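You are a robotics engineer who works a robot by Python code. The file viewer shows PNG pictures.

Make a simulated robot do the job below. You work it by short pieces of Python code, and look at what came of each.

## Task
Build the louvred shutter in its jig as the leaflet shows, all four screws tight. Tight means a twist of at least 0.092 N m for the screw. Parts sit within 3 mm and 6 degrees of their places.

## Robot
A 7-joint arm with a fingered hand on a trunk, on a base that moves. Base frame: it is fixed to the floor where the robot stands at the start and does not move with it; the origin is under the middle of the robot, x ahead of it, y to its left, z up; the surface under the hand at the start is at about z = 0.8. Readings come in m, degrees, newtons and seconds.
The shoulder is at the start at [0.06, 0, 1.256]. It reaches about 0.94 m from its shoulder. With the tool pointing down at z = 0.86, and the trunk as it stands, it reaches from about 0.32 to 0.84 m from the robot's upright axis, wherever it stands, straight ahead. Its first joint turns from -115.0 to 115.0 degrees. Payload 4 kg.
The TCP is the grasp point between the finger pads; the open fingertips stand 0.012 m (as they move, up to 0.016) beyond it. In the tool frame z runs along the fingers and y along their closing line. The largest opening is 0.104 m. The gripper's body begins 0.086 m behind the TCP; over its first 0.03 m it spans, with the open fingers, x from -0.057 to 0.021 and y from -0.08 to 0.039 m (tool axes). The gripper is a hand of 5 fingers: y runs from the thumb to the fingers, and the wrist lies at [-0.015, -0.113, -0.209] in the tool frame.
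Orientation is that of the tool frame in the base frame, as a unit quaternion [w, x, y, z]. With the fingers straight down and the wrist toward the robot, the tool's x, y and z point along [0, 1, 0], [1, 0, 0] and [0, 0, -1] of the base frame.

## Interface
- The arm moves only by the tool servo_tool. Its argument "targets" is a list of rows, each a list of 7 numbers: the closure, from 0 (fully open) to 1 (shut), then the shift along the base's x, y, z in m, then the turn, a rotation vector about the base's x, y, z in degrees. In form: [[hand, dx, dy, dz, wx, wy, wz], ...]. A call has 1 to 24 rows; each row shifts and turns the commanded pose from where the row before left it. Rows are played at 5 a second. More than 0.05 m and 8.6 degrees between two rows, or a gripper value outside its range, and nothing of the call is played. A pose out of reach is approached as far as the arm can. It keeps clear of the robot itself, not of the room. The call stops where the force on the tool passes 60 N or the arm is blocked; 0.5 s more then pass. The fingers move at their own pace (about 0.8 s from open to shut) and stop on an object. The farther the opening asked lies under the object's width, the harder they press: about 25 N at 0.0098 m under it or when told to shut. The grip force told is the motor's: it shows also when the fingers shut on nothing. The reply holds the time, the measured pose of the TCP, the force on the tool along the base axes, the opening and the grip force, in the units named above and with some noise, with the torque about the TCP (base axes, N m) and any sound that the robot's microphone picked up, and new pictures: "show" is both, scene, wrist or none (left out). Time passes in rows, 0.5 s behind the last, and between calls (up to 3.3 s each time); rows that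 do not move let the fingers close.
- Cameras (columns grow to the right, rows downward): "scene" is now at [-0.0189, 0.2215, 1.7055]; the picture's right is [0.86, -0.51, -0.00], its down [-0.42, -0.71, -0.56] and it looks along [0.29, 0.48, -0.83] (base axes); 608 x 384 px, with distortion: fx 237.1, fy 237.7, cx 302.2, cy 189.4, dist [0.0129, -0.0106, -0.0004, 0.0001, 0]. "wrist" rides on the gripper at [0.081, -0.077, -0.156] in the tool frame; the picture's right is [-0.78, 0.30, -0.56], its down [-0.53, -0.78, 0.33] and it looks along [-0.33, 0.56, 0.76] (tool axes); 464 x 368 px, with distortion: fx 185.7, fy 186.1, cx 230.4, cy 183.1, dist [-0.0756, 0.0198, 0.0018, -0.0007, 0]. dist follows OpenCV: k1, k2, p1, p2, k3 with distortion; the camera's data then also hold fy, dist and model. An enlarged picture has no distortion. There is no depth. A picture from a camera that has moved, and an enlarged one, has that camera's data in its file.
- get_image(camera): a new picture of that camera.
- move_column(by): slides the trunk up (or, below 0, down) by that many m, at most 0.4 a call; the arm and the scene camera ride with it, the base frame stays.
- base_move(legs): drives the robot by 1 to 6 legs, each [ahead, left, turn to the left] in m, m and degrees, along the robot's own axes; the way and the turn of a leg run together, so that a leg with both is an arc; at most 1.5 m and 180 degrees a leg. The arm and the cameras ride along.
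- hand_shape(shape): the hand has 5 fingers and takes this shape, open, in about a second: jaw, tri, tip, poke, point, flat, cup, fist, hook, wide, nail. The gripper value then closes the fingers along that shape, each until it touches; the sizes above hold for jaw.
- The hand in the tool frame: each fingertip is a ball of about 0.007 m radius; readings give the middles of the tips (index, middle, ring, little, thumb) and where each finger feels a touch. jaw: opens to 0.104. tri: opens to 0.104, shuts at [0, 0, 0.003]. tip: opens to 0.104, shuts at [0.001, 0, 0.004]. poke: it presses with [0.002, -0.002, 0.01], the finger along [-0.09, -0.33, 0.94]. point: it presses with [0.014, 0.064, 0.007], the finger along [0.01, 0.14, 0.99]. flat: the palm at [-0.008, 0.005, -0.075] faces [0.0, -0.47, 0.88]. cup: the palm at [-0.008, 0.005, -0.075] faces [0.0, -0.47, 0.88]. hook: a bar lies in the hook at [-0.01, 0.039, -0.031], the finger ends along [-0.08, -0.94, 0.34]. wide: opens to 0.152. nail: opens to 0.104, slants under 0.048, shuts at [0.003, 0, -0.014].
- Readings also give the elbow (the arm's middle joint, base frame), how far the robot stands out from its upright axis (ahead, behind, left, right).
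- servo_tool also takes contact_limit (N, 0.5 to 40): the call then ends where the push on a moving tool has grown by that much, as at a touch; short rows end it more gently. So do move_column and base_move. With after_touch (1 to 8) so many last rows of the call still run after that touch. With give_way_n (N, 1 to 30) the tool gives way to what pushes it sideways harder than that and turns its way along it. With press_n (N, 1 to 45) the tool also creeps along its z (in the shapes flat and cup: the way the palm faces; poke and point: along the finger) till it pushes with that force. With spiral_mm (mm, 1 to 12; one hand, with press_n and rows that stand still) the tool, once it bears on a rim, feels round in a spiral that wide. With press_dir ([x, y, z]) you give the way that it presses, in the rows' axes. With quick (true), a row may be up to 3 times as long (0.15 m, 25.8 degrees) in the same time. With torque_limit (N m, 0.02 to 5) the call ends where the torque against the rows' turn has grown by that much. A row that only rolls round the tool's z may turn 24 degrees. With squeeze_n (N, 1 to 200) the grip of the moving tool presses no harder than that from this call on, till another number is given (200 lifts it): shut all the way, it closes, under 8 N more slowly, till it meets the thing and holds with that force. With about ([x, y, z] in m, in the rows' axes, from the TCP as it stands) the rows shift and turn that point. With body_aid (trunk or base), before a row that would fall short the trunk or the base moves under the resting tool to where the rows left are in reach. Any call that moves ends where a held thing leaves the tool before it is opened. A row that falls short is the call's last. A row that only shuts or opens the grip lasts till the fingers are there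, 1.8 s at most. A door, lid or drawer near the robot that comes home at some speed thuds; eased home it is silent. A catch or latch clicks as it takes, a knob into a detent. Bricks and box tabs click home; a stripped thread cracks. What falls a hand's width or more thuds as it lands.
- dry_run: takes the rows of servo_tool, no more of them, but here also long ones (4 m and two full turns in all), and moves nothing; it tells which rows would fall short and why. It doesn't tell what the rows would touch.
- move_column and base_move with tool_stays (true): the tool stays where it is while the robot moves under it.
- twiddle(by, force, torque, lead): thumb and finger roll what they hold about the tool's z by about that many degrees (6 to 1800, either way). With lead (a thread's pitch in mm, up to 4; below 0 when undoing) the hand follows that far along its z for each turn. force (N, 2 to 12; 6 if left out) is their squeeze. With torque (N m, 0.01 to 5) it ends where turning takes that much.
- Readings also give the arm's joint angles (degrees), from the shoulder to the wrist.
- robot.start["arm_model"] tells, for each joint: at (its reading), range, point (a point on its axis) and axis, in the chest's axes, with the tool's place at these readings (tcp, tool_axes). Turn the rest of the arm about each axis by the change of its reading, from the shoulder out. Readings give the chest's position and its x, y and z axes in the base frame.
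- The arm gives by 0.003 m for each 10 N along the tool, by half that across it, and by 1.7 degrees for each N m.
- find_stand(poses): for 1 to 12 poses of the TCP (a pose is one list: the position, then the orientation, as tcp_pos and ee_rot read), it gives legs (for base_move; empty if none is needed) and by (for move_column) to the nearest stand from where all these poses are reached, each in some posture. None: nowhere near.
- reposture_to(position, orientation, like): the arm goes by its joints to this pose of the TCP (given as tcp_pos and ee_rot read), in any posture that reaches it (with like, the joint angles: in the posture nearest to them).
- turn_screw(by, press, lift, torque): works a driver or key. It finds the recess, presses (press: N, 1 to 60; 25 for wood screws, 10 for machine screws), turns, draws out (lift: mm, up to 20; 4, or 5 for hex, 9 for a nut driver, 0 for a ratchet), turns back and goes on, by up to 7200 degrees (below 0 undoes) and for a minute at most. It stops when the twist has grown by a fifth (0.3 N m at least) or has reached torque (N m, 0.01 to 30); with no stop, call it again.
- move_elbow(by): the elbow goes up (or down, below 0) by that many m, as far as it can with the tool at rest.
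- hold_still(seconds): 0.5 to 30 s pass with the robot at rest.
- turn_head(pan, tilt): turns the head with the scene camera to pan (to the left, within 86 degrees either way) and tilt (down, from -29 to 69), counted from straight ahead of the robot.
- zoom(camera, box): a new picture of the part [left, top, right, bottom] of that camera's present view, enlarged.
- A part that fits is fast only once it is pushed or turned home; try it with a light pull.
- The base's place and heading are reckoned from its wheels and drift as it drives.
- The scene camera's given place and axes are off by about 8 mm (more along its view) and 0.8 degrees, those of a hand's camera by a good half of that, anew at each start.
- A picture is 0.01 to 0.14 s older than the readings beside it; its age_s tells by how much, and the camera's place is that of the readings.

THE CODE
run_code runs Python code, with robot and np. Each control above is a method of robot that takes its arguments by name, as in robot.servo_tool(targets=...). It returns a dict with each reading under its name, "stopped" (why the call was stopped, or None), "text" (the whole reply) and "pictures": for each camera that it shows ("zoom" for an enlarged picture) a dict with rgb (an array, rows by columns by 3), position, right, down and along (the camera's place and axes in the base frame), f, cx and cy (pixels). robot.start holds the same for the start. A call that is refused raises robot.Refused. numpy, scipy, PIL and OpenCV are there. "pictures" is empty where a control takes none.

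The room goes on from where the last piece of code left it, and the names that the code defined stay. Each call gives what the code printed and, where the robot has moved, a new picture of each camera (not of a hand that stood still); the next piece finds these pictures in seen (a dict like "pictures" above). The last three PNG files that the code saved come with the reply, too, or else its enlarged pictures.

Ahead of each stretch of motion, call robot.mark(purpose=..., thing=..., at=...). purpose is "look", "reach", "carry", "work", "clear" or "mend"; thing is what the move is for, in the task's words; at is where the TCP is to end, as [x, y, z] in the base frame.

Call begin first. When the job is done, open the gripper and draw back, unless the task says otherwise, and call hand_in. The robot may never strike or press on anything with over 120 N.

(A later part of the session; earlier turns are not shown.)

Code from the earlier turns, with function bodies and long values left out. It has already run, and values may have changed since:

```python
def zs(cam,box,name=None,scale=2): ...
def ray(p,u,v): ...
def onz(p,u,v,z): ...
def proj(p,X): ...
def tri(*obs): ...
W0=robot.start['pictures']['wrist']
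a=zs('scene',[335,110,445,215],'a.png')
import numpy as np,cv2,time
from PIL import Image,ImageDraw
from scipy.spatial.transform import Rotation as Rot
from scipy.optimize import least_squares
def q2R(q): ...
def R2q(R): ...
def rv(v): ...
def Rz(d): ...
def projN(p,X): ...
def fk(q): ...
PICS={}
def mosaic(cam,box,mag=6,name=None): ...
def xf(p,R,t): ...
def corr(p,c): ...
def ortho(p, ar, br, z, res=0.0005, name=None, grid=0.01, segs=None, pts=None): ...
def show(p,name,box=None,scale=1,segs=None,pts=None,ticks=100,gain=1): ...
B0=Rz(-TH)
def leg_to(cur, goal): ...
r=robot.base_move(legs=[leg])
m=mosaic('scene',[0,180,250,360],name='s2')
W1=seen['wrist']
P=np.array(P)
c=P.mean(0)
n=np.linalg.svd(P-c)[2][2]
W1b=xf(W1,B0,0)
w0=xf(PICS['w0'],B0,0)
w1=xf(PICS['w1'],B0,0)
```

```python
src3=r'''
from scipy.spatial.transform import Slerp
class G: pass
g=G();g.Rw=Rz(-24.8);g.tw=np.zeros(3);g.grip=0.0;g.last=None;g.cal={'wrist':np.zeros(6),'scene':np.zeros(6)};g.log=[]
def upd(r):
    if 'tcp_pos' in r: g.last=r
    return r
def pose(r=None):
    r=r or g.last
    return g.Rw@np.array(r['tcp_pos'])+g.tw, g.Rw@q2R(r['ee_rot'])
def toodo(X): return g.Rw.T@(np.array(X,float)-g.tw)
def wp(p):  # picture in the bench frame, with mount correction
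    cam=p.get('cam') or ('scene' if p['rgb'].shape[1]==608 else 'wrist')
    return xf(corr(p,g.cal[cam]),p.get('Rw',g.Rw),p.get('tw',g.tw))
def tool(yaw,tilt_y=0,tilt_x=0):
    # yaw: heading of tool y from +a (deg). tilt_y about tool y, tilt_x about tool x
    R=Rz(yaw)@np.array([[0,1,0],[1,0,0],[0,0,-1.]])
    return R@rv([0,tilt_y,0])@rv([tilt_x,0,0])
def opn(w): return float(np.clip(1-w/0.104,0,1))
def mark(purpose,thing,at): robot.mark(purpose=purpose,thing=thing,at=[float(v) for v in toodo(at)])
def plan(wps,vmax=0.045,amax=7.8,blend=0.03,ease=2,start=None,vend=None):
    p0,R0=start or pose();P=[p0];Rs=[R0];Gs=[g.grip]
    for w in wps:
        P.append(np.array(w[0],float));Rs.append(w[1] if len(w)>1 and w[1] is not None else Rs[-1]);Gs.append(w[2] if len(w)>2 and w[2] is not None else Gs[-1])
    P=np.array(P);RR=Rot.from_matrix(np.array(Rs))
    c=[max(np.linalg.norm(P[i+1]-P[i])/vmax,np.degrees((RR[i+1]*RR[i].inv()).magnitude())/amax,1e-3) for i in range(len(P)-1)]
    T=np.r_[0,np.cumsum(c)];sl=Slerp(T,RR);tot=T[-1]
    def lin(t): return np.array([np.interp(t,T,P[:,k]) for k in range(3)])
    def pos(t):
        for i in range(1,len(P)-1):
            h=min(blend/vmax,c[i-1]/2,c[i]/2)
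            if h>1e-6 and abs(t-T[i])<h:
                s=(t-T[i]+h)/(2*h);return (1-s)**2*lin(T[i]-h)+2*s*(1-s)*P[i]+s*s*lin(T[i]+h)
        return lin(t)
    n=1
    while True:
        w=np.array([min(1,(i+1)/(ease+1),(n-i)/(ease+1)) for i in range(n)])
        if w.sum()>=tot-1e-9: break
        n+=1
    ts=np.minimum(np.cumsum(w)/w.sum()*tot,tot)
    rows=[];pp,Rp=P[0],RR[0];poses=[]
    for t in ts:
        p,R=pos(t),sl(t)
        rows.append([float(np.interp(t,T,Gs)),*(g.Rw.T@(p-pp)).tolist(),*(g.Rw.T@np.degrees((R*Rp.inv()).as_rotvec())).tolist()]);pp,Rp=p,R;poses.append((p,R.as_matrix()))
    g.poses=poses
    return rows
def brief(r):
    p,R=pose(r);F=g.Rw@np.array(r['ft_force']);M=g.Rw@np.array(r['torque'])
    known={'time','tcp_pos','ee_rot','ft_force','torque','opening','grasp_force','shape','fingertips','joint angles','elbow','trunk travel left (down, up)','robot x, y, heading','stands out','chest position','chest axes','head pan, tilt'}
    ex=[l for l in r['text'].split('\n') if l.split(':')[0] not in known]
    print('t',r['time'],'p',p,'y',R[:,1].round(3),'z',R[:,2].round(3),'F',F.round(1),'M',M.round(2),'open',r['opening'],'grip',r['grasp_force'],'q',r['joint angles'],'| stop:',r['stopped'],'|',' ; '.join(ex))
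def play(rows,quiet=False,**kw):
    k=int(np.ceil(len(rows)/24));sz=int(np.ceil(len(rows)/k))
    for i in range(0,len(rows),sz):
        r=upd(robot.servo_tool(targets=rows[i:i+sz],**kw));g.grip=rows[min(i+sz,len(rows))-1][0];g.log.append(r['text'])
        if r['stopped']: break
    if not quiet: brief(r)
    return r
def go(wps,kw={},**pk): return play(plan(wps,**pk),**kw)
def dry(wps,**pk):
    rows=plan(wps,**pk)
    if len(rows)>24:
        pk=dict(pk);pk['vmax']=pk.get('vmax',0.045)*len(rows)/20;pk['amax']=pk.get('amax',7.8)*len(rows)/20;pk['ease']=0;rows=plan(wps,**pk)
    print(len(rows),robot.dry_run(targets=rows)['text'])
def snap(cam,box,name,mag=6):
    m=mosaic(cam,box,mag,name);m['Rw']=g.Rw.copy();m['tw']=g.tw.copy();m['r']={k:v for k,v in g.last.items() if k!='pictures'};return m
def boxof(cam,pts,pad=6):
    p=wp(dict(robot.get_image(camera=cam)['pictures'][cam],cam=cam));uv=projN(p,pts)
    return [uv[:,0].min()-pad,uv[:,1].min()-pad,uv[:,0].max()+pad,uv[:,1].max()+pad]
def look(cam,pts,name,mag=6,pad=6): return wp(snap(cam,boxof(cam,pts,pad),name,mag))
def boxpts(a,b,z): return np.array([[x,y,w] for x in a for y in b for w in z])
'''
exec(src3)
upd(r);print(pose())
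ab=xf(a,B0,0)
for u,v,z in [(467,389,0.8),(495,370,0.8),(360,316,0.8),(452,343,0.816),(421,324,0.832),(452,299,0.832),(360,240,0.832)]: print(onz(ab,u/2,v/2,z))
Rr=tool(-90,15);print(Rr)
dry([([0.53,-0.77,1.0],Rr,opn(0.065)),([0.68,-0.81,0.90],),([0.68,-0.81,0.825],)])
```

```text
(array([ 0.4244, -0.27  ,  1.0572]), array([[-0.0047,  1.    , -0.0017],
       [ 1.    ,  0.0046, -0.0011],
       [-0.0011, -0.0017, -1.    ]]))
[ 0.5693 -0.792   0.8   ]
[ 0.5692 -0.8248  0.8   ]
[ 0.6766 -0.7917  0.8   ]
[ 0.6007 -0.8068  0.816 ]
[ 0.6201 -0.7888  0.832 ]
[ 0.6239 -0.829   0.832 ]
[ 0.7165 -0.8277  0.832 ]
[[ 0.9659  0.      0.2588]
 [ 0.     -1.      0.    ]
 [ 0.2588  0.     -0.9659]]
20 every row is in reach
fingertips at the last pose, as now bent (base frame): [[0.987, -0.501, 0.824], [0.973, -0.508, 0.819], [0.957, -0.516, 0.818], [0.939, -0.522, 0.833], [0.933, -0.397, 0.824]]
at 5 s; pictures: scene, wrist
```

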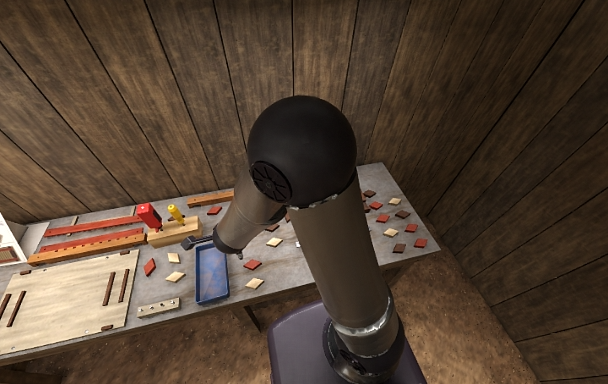

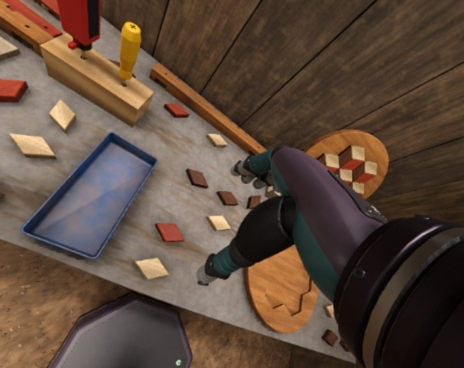

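```python
mark('reach','rail',[0.68,-0.81,0.825])
r=go([([0.56,-0.80,0.97],Rr,opn(0.062))])
m=look('wrist',boxpts([0.55,0.85],[-0.88,-0.72],[0.8]),'w2',mag=5)
show(m,'a.png',scale=1.2)
ortho(m,[0.54,0.87],[-0.90,-0.70],0.832,0.0003,'b.png',0.02)
```

```text
t 8.8 p [ 0.5588 -0.7992  0.9711] y [ 0.002 -1.     0.   ] z [ 0.258  0.    -0.966] F [-0.3 -0.1 -0.3] M [ 0.05 -0.02 -0.03] open 0.0621 grip 0.1 q [23.9, 51.9, -0.9, 97.7, -88.1, 27.1, 151.4] | stop: None | joints allow a turn about the tool's z of: [140.0, -50.0]
at 9 s; pictures: scene, wrist, a.png, b.png
```

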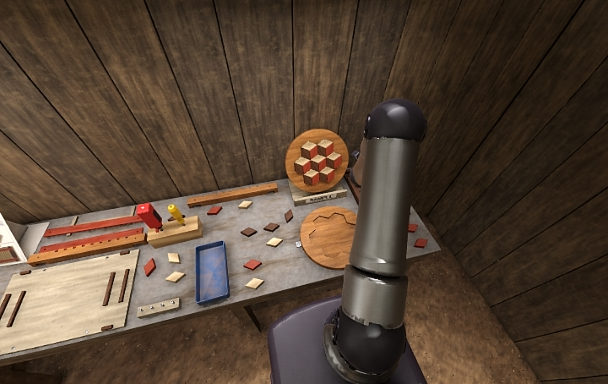

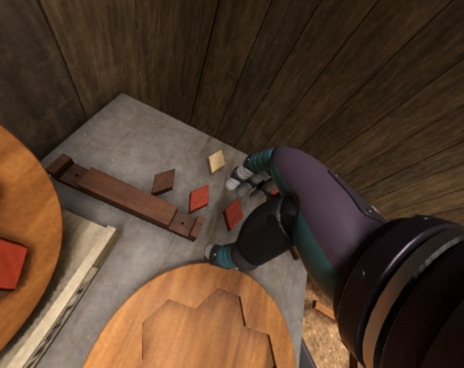

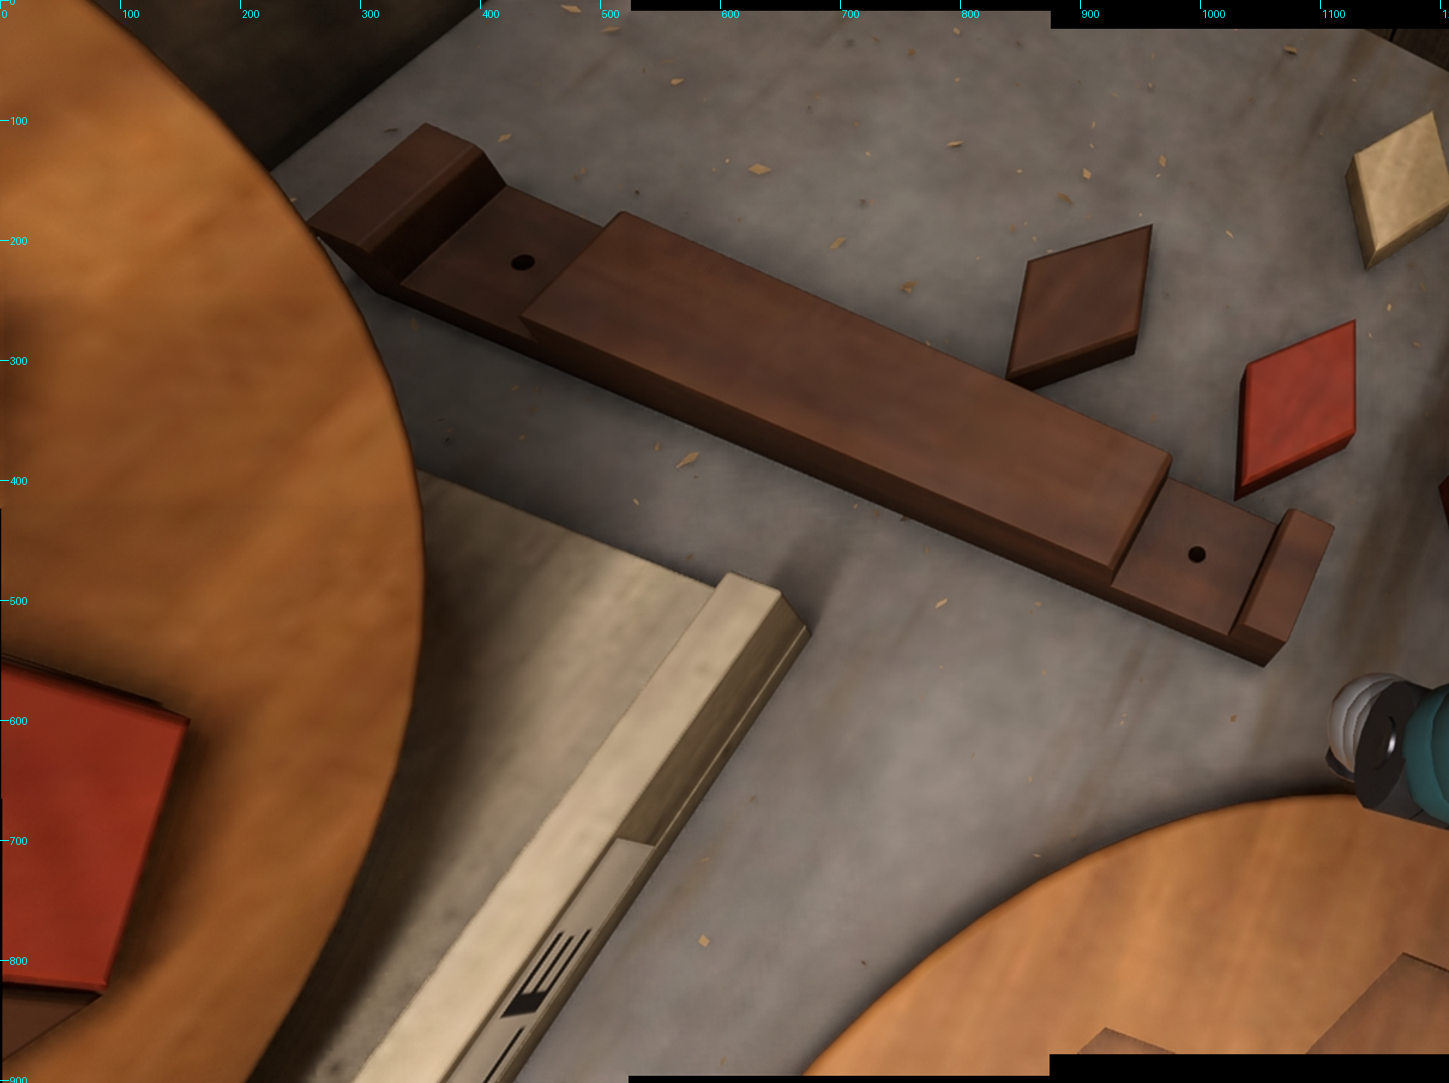

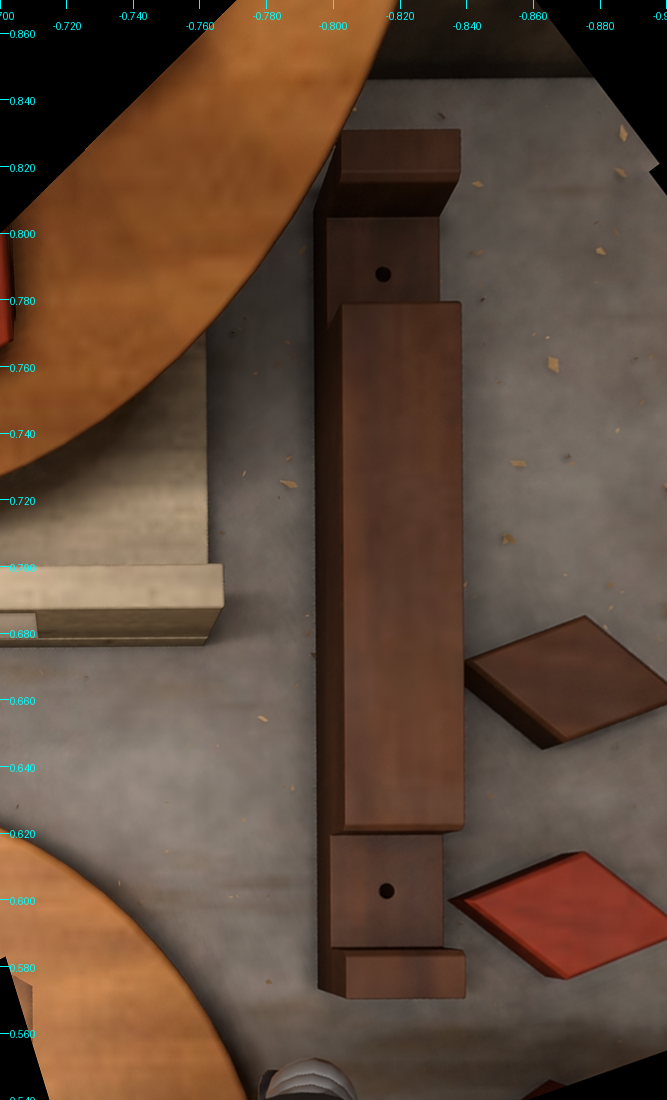

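```python
src4=r'''
from scipy.ndimage import map_coordinates,gaussian_filter
def boxsegs(lo,hi):
    S=[]
    for k in range(3):
        i,j=[x for x in range(3) if x!=k]
        for u in(lo[i],hi[i]):
            for v in(lo[j],hi[j]):
                p=np.zeros(3);q=np.zeros(3);p[i]=q[i]=u;p[j]=q[j]=v;p[k]=lo[k];q[k]=hi[k];S.append((p,q))
    return S
def circ(c,r,n=12):
    t=np.linspace(0,2*np.pi,n+1);rr=r*(1+(np.pi/n)**2/3);P=np.array(c)+np.stack([rr*np.cos(t),rr*np.sin(t),0*t],1);return [(P[i],P[i+1]) for i in range(n)]
def hidden(o,X,boxes,eps=2e-4):
    # o,X in the boxes' frame
    h=np.zeros(len(X),bool);d=X-o
    for lo,hi in boxes:
        lo=np.array(lo)+eps;hi=np.array(hi)-eps
        with np.errstate(divide='ignore',invalid='ignore'):
            t0=(lo-o)/d;t1=(hi-o)/d
        tn=np.minimum(t0,t1).max(1);tf=np.maximum(t0,t1).min(1)
        h|=(tn<tf)&(tn<1)&(tf>0)
    return h
def samples(segs,step=0.004):
    out=[]
    for i,(p,q) in enumerate(segs):
        L=np.linalg.norm(q-p);n=max(1,int(L/step)) if L>0.003 else 1
        if L>0.003: n=max(n,3)
        for t in (np.arange(n)+1)/(n+1): out.append((i,t))
    return np.array(out)
def spts(segs,sm):
    S=np.array(segs);i=sm[:,0].astype(int);t=sm[:,1:2];d=S[i,1]-S[i,0]
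    return S[i,0]+t*d,d/np.linalg.norm(d,axis=1,keepdims=True)
def logim(p):
    if 'lg' not in p: p['lg']=gaussian_filter(np.sqrt(p['rgb'].astype(np.float32)+8),(0.8,0.8,0))
    return p['lg']
def findedges(p,X,D,rng,thr=0.06,prior=0.6):
    uv=projN(p,X);t=projN(p,X+D*1e-3)-uv;t/=np.linalg.norm(t,axis=1,keepdims=True);n=np.stack([-t[:,1],t[:,0]],1)
    s=np.arange(-rng-1,rng+1.01,0.5);L=logim(p);prof=0
    for k in(-2,0,2):
        Q=uv[:,None,:]+n[:,None,:]*s[None,:,None]+t[:,None,:]*k
        prof=prof+np.stack([map_coordinates(L[...,c],[Q[...,1],Q[...,0]],order=1,mode='nearest') for c in range(3)],-1)/3
    gr=np.linalg.norm(prof[:,2:]-prof[:,:-2],axis=-1);ss=s[1:-1]
    pk=np.zeros_like(gr,bool);pk[:,1:-1]=(gr[:,1:-1]>=gr[:,2:])&(gr[:,1:-1]>gr[:,:-2])
    sc=gr*pk*(1-prior*(ss/rng)**2)[None];j=sc.argmax(1).clip(1,gr.shape[1]-2);i=np.arange(len(j))
    a_,b_,c_=gr[i,j-1],gr[i,j],gr[i,j+1];off=ss[j]+0.5*(0.5*(a_-c_)/np.minimum(a_-2*b_+c_,-1e-9)).clip(-1,1)
    h,w=L.shape[:2];ok=(sc.max(1)>thr)&(uv[:,0]>rng+3)&(uv[:,0]<w-rng-3)&(uv[:,1]>rng+3)&(uv[:,1]<h-rng-3)&(((X-p['position'])@p['along'])>0.02)
    E=uv+n*off[:,None];Ei=np.round(E).astype(int).clip([0,0],[w-1,h-1])
    if 'bad' not in p: p['bad']=cv2.dilate((p['rgb'].max(2)==0).astype(np.uint8),np.ones((9,9),np.uint8))>0
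    ok&=~p['bad'][Ei[:,1],Ei[:,0]]
    if p.get('mask') is not None: ok&=~p['mask'][Ei[:,1],Ei[:,0]]
    return E,n,ok
def T6(v): return rv(v[3:6]),np.array(v[:3])
def place(segs,R,t): return [(R@p+t,R@q+t) for p,q in segs]
def fit(model,x0,free,pics,rngs=(8,4,2.5,2),step=0.004,sig=None,verbose=True,thr=0.06):
    # model(x,k)->(segs,boxes,R,t) for picture k
    x=dict(x0)
    for rng in rngs:
        obs=[]
        for k,p in enumerate(pics):
            segs,boxes,R,t=model(x,k);sm=samples(segs,step);X,D=spts(segs,sm)
            sm=sm[~hidden(R.T@(p['position']-t),X,boxes)];X,D=spts(segs,sm)
            E,n,ok=findedges(p,X@R.T+t,D@R.T,rng,thr);obs.append((sm[ok],E[ok],n[ok]))
        def res(v):
            y=dict(x);y.update(zip(free,v));o=[]
            for k,p in enumerate(pics):
                segs,boxes,R,t=model(y,k);sm,E,n=obs[k]
                if len(sm)==0: continue
                X,D=spts(segs,sm);o.append(((projN(p,X@R.T+t)-E)*n).sum(1))
            if sig: o.append(np.array([(y[k]-x0[k])/s for k,s in sig.items()]))
            return np.concatenate(o)
        s=least_squares(res,[x[k] for k in free],loss='cauchy',f_scale=max(0.5,rng/5),x_scale='jac');x.update(zip(free,s.x))
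    g.obs=obs
    if verbose:
        try: sd=np.sqrt(np.diag(np.linalg.inv(s.jac.T@s.jac)))*0.7
        except: sd=np.zeros(len(free))
        print('n',[len(o[0]) for o in obs],'med',np.median(abs(s.fun)).round(2),'in',np.mean(abs(s.fun)<1).round(2),' '.join('%s=%.4f(%.4f)'%(k,x[k],d) for k,d in zip(free,sd)))
    return x
def vis(model,x,p,k=0,step=0.002):
    segs,boxes,R,t=model(x,k);sm=samples(segs,step);X,D=spts(segs,sm);h=hidden(R.T@(p['position']-t),X,boxes)
    X=X[~h]@R.T+t;D=D[~h]@R.T;return [np.array([a-d*0.00025,a+d*0.00025]) for a,d in zip(X,D)]
def over(p,segs,name,pad=40,maxw=1500,maxh=1100,gain=1.3,box=None):
    uv=projN(p,np.array(segs).reshape(-1,3));h,w=p['rgb'].shape[:2]
    if box is None: box=[max(0,uv[:,0].min()-pad),max(0,uv[:,1].min()-pad),min(w,uv[:,0].max()+pad),min(h,uv[:,1].max()+pad)]
    return show(p,name,box,min(maxw/(box[2]-box[0]),maxh/(box[3]-box[1]),4),segs=segs,gain=gain)
def posex(x): return Rz(x['yaw'])@rv([0,x.get('pitch',0),0])@rv([x.get('roll',0),0,0]),np.array([x['a'],x['b'],x['z']])
def railgeo(x):
    L,W,H,h,c,nw=x['L']/2,x['W']/2,x['H'],x['h'],x['c'],x['nw']/2;ch=x.get('ch',0.002);A=np.array
    S=[]
    prof=[(-L,0),(-L,H),(-c-nw-ch,H),None,(-c-nw,H-ch),(-c-nw,h),(-c+nw,h),(-c+nw,H-ch),None,(-c+nw+ch,H),(c-nw-ch,H),None,(c-nw,H-ch),(c-nw,h),(c+nw,h),(c+nw,H-ch),None,(c+nw+ch,H),(L,H),(L,0),(-L,0)]
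    for s in(-W,W):
        for p,q in zip(prof[:-1],prof[1:]):
            if p and q: S.append((A([p[0],s,p[1]]),A([q[0],s,q[1]])))
    for p in [(-L,0),(-L,H),(L,0),(L,H),(-c-nw,h),(-c+nw,h),(c-nw,h),(c+nw,h)]: S.append((A([p[0],-W,p[1]]),A([p[0],W,p[1]])))
    S+=circ([c,0,h],x['r'])+circ([-c,0,h],x['r'])
    B=[([-L,-W,0],[L,W,h]),([-L,-W,0],[-c-nw,W,H]),([-c+nw,-W,0],[c-nw,W,H]),([c+nw,-W,0],[L,W,H])]
    return S,B
def railm(x,k): return (*railgeo(x),*posex(x))
'''
exec(src4)
xr=dict(a=0.7005,b=-0.821,z=0.80,yaw=0.3,L=0.26,W=0.036,H=0.034,h=0.016,c=0.097,nw=0.036,r=0.0025)
pts=[((304,222),(.5,.5,'H')),((426,123),(.5,-.5,'H')),((1334,526),(-.5,-.5,'H')),((1286,641),(-.5,.5,'H')),((1264,666),(-.5,.5,0)),((376,292),(.5,.5,0))]
def f_(v):
    x=dict(xr);x.update(zip(['a','b','yaw','L','W','H','h','c','nw'],v));R,t=posex(x);o=[]
    for uv,(i,j,k) in pts: o.append(projN(m,R@[i*x['L'],j*x['W'],x['H'] if k else 0]+t)[0]-np.array(uv)/1.2)
    c,n,W,h=x['c'],x['nw']/2,x['W']/2,x['h']
    for uv,X in [((523,262),[c,0,h]),((1197,554),[-c,0,h]),((400,286),[c+n,W,h]),((506,185),[c+n,-W,h]),((1228,634),[-c-n,W,h]),((1112,584),[-c+n,W,h])]: o.append(projN(m,R@X+t)[0]-np.array(uv)/1.2)
    return np.concatenate(o)
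ks=['a','b','yaw','L','W','H','h','c','nw'];s=least_squares(f_,[xr[k] for k in ks]);xr.update(zip(ks,s.x));print(xr,s.fun.round(1))
xr=fit(railm,xr,ks+['r','pitch','roll'] if False else ks+['r'],[m],rngs=(4,2.5,2))
over(m,vis(railm,xr,m),'a.png')
```

```text
{'a': np.float64(0.6998610421672713), 'b': np.float64(-0.8199115242186268), 'z': 0.8, 'yaw': np.float64(0.41135110318467083), 'L': np.float64(0.2573935986873971), 'W': np.float64(0.03510871207507222), 'H': np.float64(0.03537485783540844), 'h': np.float64(0.017401172356398632), 'c': np.float64(0.09688043472133309), 'nw': np.float64(0.035163003374392154), 'r': 0.0025} [ 0.9  0.4 -0.7 -0.1  0.2 -0.4  0.5 -0.7 -0.3  0.3 -0.5  0.3 -0.6  0.2  0.3 -0.3 -0.1 -1.6  1.   0.7  0.   0.4 -0.7  0.8]
n [283] med 0.12 in 0.94 a=0.7001(0.0001) b=-0.8200(0.0000) yaw=0.3362(0.0146) L=0.2585(0.0002) W=0.0357(0.0001) H=0.0347(0.0002) h=0.0169(0.0002) c=0.0971(0.0001) nw=0.0354(0.0002) r=0.0024(0.0001)
at 9 s; pictures: a.png
```

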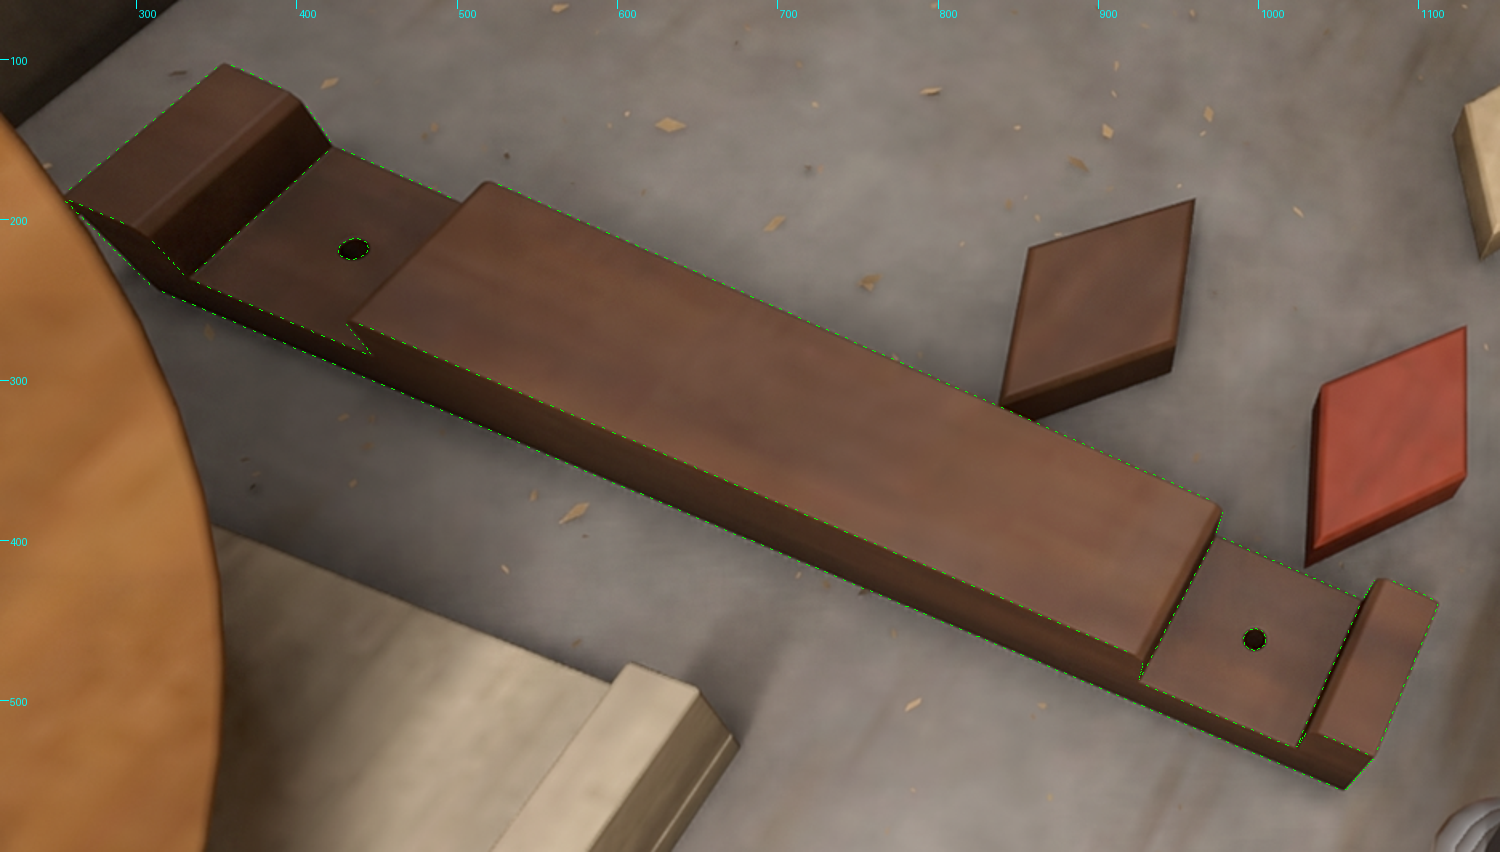

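```python
for k in('w0','w1','s1','s2'): PICS[k]['Rw']=g.Rw.copy();PICS[k]['tw']=g.tw.copy()
I1=show(PICS['w0'],None,[230,980,600,1120],3.5,ticks=20,gain=1.5)
I2=show(PICS['w0'],None,[60,1440,520,1560],2.8,ticks=20,gain=1.5)
I3=show(PICS['w0'],None,[380,720,740,830],3.5,ticks=20,gain=1.5)
def stack(Is,name,horiz=False):
    if horiz:
        o=Image.new('RGB',(sum(I.width for I in Is),max(I.height for I in Is)));x=0
        for I in Is: o.paste(I,(x,0));x+=I.width
    else:
        o=Image.new('RGB',(max(I.width for I in Is),sum(I.height for I in Is)));y=0
        for I in Is: o.paste(I,(0,y));y+=I.height
    o.save(name)
stack([I1,I2,I3],'a.png')
ms=look('scene',boxpts([0.62,0.88],[-0.8,0.1],[0.8,0.9]),'s3')
ortho(ms,[0.6,0.92],[-0.6,0.1],0.835,0.0005,'b.png',0.02)
```

```text
at 9 s; pictures: a.png, b.png
```

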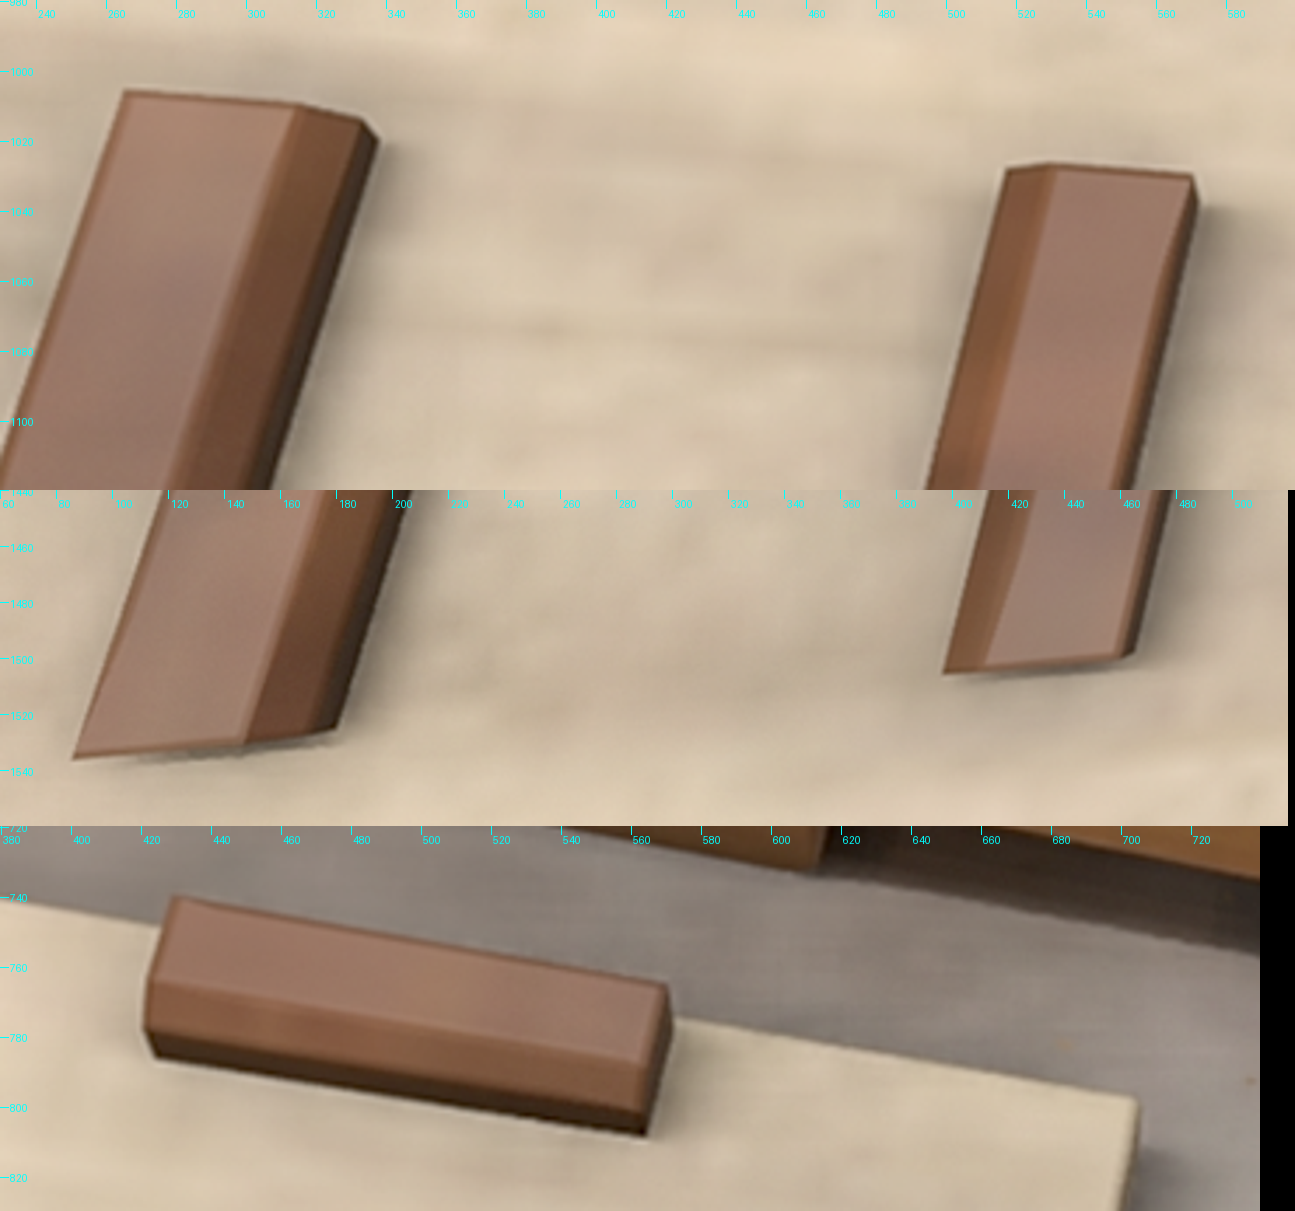

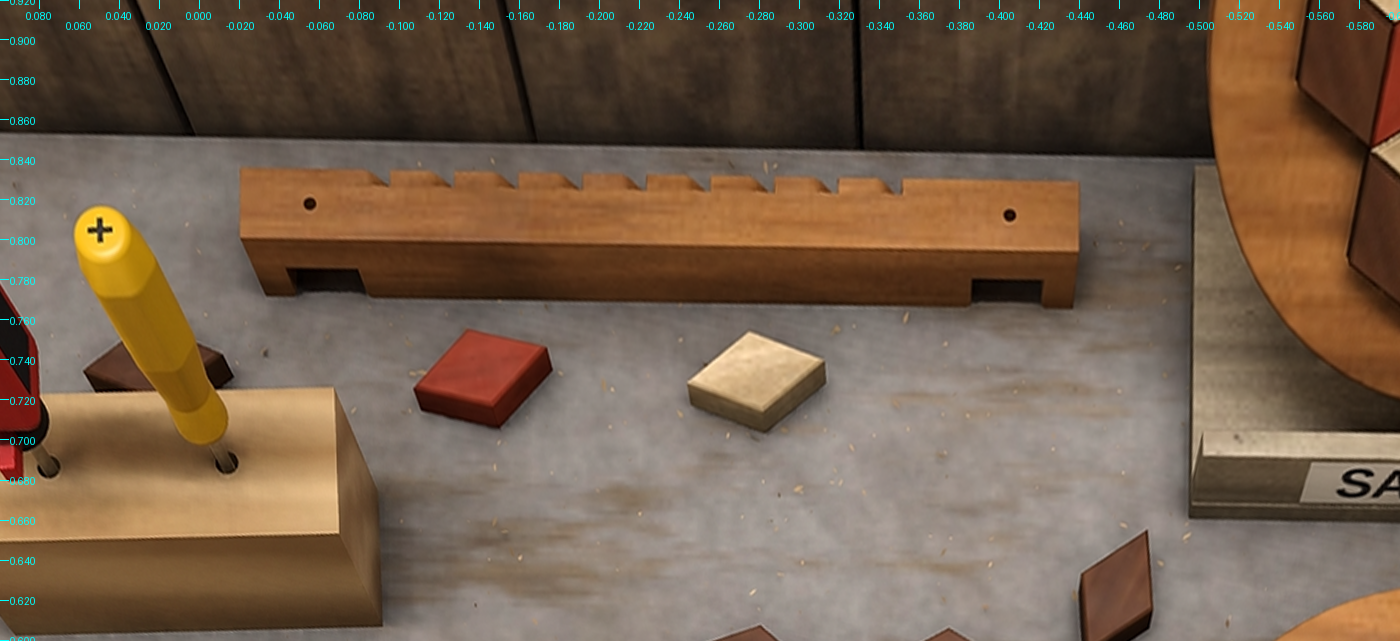

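```python
src5=r'''
def jiggeo(x,plate=True):
    A=np.array;S=[];B=[]
    La,Lb,t=x['La']/2,x['Lb']/2,x['t']
    if plate: S+=boxsegs([-La,-Lb,-t],[La,Lb,0])
    B.append(([-La,-Lb,-t],[La,Lb,0]))
    gh,gw,ch,cv=x['gh'],x['gw'],x['ch'],x['cv']
    prof=[(0,0),(0,gh-cv),(ch,gh),(gw,gh),(gw,0)]
    def prism(f,l):
        for u,w in prof: S.append((f(u,-l,w),f(u,l,w)))
        for s in(-l,l):
            for i in range(5): S.append((f(prof[i][0],s,prof[i][1]),f(prof[(i+1)%5][0],s,prof[(i+1)%5][1])))
        for u0,w1 in[(0,gh-cv),(ch/2,gh-cv/2),(ch,gh)]:
            p,q=f(u0,-l,-0.001),f(gw,l,w1);B.append((np.minimum(p,q),np.maximum(p,q)))
    for sb in(-1,1):
        for s in(-1,1):
            prism(lambda u,v,w:A([v,sb*x['D']/2+s*(x['gap']/2+u),w]),x['gl']/2)
            prism(lambda u,v,w:A([s*(x['eg']/2+u),sb*x['D']/2+v,w]),x['el']/2)
            S+=circ([s*x['da'],sb*x['db'],0.0006],x['dr'])
    return S,B
def jigm(x,k): return (*jiggeo(x),*posex(x))
def pnp(p,x,model_pts,uvs,ks):
    def f(v):
        y=dict(x);y.update(zip(ks,v));R,t=posex(y);return (projN(p,np.array(model_pts(y))@R.T+t)-np.array(uvs)).ravel()
    s=least_squares(f,[x[k] for k in ks]);y=dict(x);y.update(zip(ks,s.x));print('pnp',s.fun.round(1));return y
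'''
exec(src5)
s1=wp(PICS['s1']);s2=wp(PICS['s2']);w0=wp(PICS['w0'])
xj=dict(a=0.4855,b=0.388,z=0.81,yaw=0.55,La=0.286,Lb=0.452,t=0.01,gh=0.008,gw=0.012,ch=0.004,cv=0.004,D=0.352,gap=0.038,gl=0.122,eg=0.262,el=0.032,da=0.1325,db=0.111,dr=0.005,pitch=0,roll=0)
x1=fit(jigm,xj,['a','b','yaw','La','Lb','D','gl','eg','el','da','db','gap'],[s1],rngs=(8,5,3))
x1=fit(jigm,x1,['a','b','yaw','La','Lb','D','gl','eg','el','da','db','gap','t','gh','gw','dr'],[s1],rngs=(3,2))
over(s1,vis(jigm,x1,s1),'a.png')
x2=dict(x1,a=0.4725,b=0.389,yaw=-0.7)
x2=fit(jigm,x2,['a','b','yaw','z'],[w0],rngs=(14,8,5))
x2=fit(jigm,x2,['a','b','yaw','z','pitch','roll','gap','gh','gw','ch','cv','gl','el','eg'],[w0],rngs=(5,3,2))
over(w0,vis(jigm,x2,w0),'b.png',box=[0,650,800,2050])
```

```text
n [1065] med 0.62 in 0.69 a=0.4862(0.0000) b=0.3897(0.0000) yaw=-0.3101(0.0166) La=0.2872(0.0001) Lb=0.4518(0.0001) D=0.3527(0.0001) gl=0.1209(0.0002) eg=0.2610(0.0002) el=0.0322(0.0002) da=0.1328(0.0002) db=0.1108(0.0002) gap=0.0369(0.0001)
n [1019] med 0.43 in 0.85 a=0.4861(0.0001) b=0.3896(0.0000) yaw=-0.2561(0.0167) La=0.2872(0.0001) Lb=0.4519(0.0001) D=0.3527(0.0001) gl=0.1212(0.0003) eg=0.2607(0.0002) el=0.0323(0.0002) da=0.1328(0.0002) db=0.1106(0.0002) gap=0.0361(0.0001) t=0.0061(0.0004) gh=0.0074(0.0001) gw=0.0128(0.0001) dr=0.0052(0.0001)
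n [582] med 1.04 in 0.48 a=0.4711(0.0000) b=0.3893(0.0000) yaw=0.7970(0.0118) z=0.8074(0.0001)
n [552] med 0.23 in 0.78 a=0.4713(0.0001) b=0.3890(0.0000) yaw=0.8188(0.0125) z=0.8135(0.0006) pitch=0.4172(0.0866) roll=2.3647(0.1944) gap=0.0357(0.0000) gh=0.0126(0.0004) gw=0.0124(0.0001) ch=0.0037(0.0000) cv=0.0069(0.0002) gl=0.1198(0.0002) el=0.0325(0.0001) eg=0.2589(0.0002)
at 9 s; pictures: a.png, b.png
```

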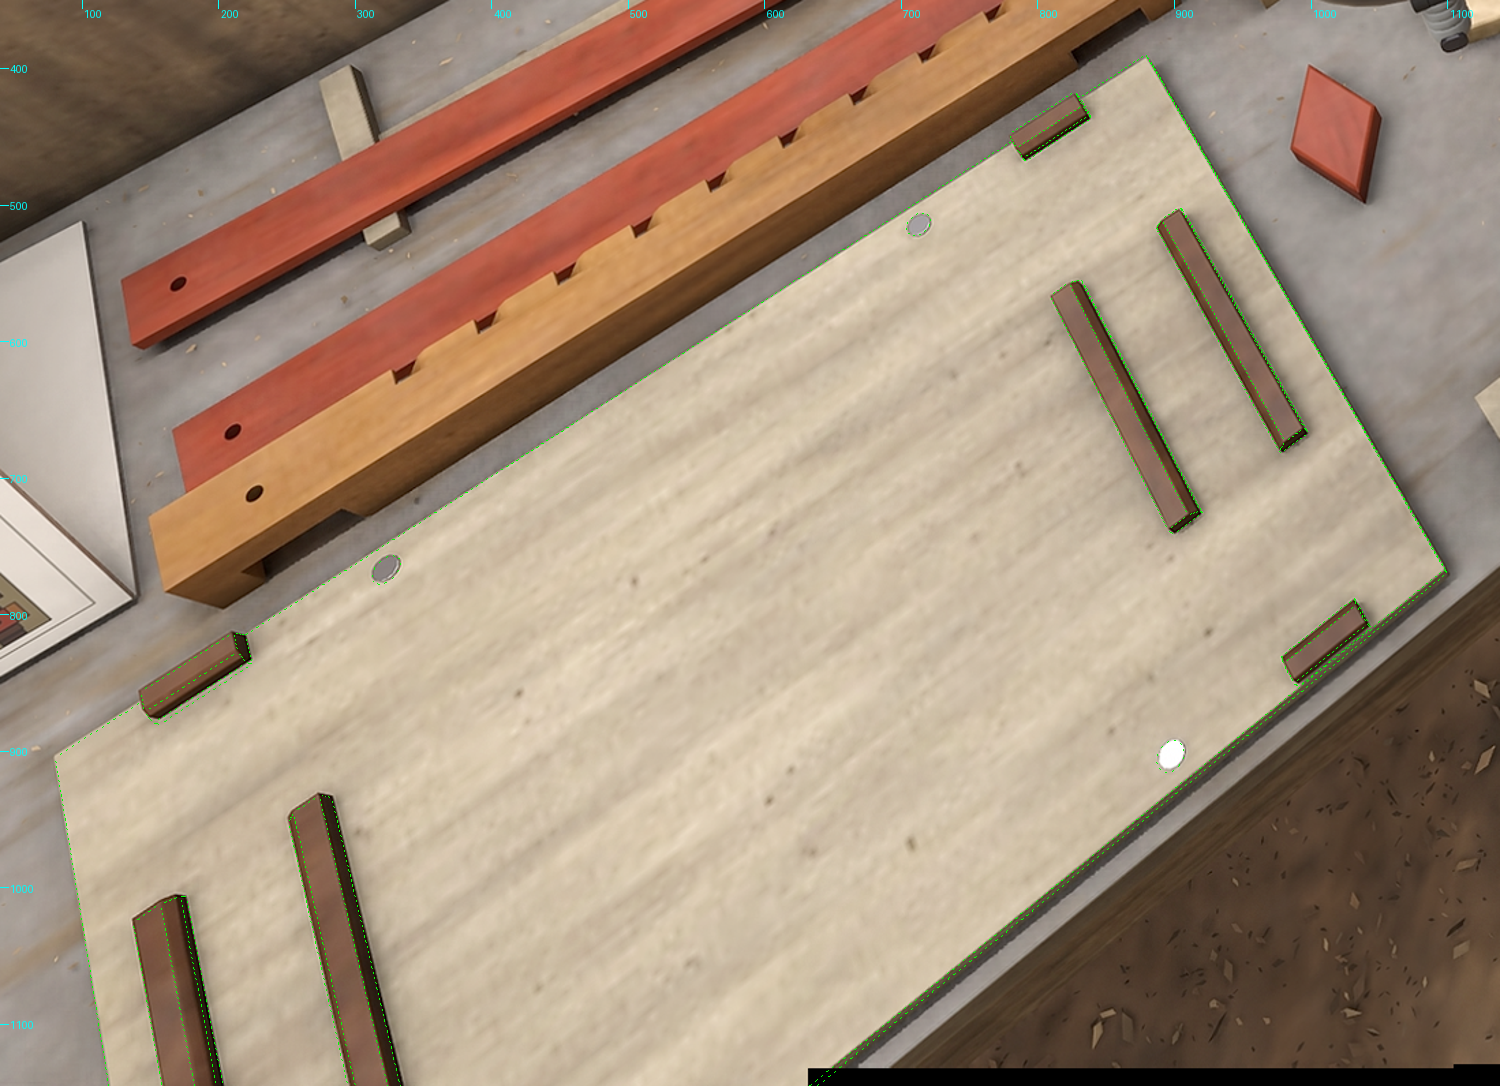

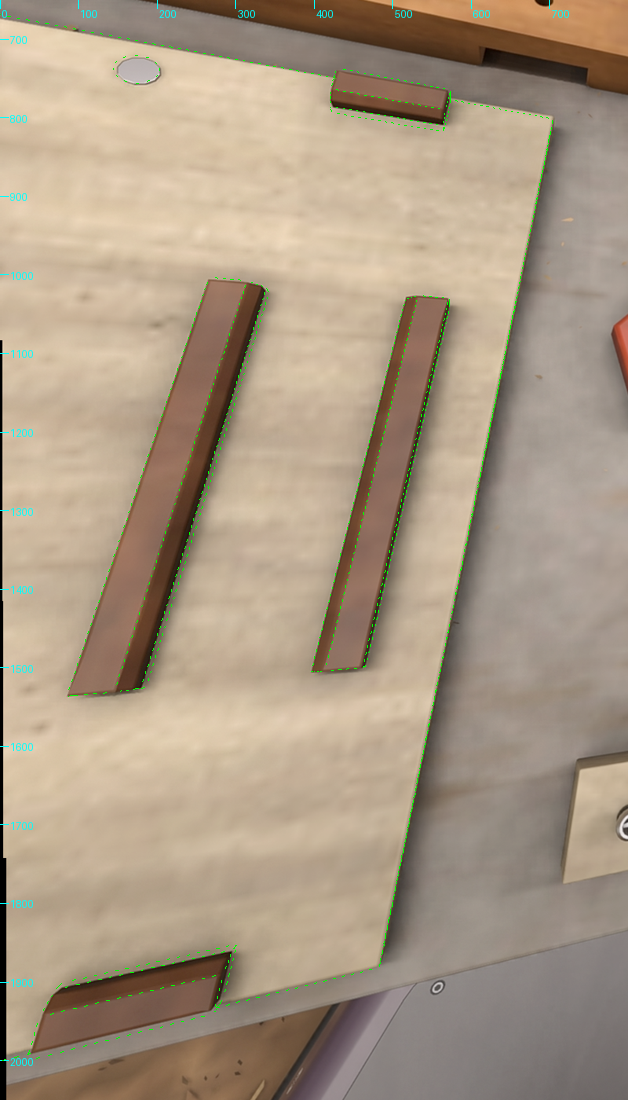

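```python
m2=m
Rr=tool(-90+0.3,15)
mark('reach','rail',[0.698,-0.820,0.83])
r=go([([0.66,-0.82,0.915],Rr,opn(0.056)),([0.692,-0.820,0.875],)])
m3=look('wrist',boxpts([0.565,0.835],[-0.845,-0.795],[0.8,0.835]),'w3',mag=4)
x3=fit(railm,xr,['a','b','z','yaw'],[m3],rngs=(14,8,4,2))
over(m3,vis(railm,x3,m3),'a.png')
```

```text
t 10.5 p [ 0.6925 -0.8213  0.8746] y [ 0.002 -1.     0.002] z [ 0.256 -0.001 -0.967] F [0.1 0.3 0.9] M [-0.03 -0.02  0.03] open 0.0559 grip 0.0 q [24.8, 78.6, 7.1, 58.1, -72.6, 36.0, 129.0] | stop: None | joints allow a turn about the tool's z of: [50.0, -20.0]
n [157] med 0.16 in 0.92 a=0.7007(0.0002) b=-0.8205(0.0001) z=0.7985(0.0003) yaw=0.3055(0.0215)
at 10 s; pictures: scene, wrist, a.png
```

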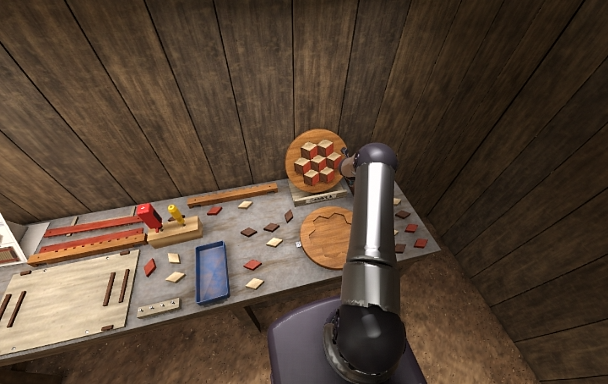

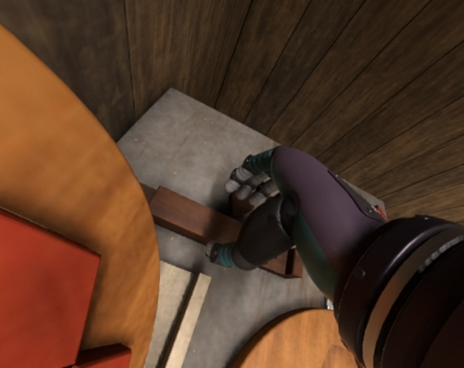

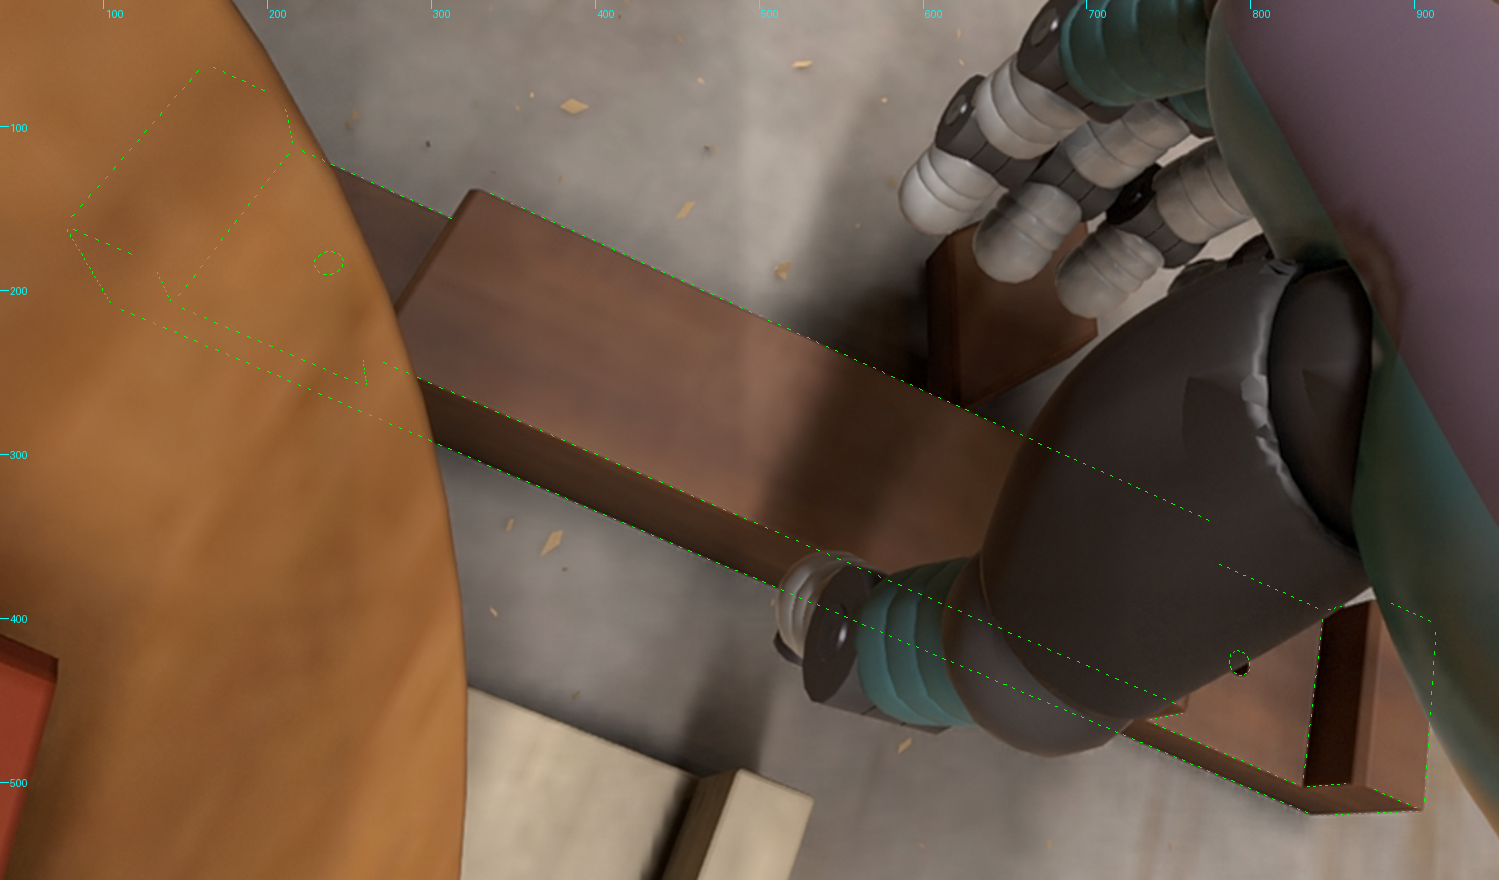

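```python
def tipsW(r=None):
    r=r or g.last;p,R=pose(r);return np.array(r['fingertips'])@R.T+p
def ballsegs(p,C,rad=0.007):
    S=[]
    for c in C:
        d=c-p['position'];d/=np.linalg.norm(d);u=np.cross(d,[0,0,1.]);u/=np.linalg.norm(u);v=np.cross(d,u)
        for t in np.linspace(0,2*np.pi,30,endpoint=False): S.append(np.array([c+rad*(u*np.cos(t+k)+v*np.sin(t+k)) for k in(0,0.08)]))
    return S
print(g.last['fingertips'])
mt=look('wrist',tipsW(),'t1',mag=6,pad=12)
over(mt,ballsegs(mt,tipsW()),'a.png',gain=1.6)
```

```text
[[0.0061, 0.0347, 0.0037], [-0.0112, 0.0346, 0.0045], [-0.0269, 0.0363, 0.0001], [-0.0428, 0.0372, -0.0119], [0.001, -0.0359, 0.0035]]
at 10 s; pictures: a.png
```

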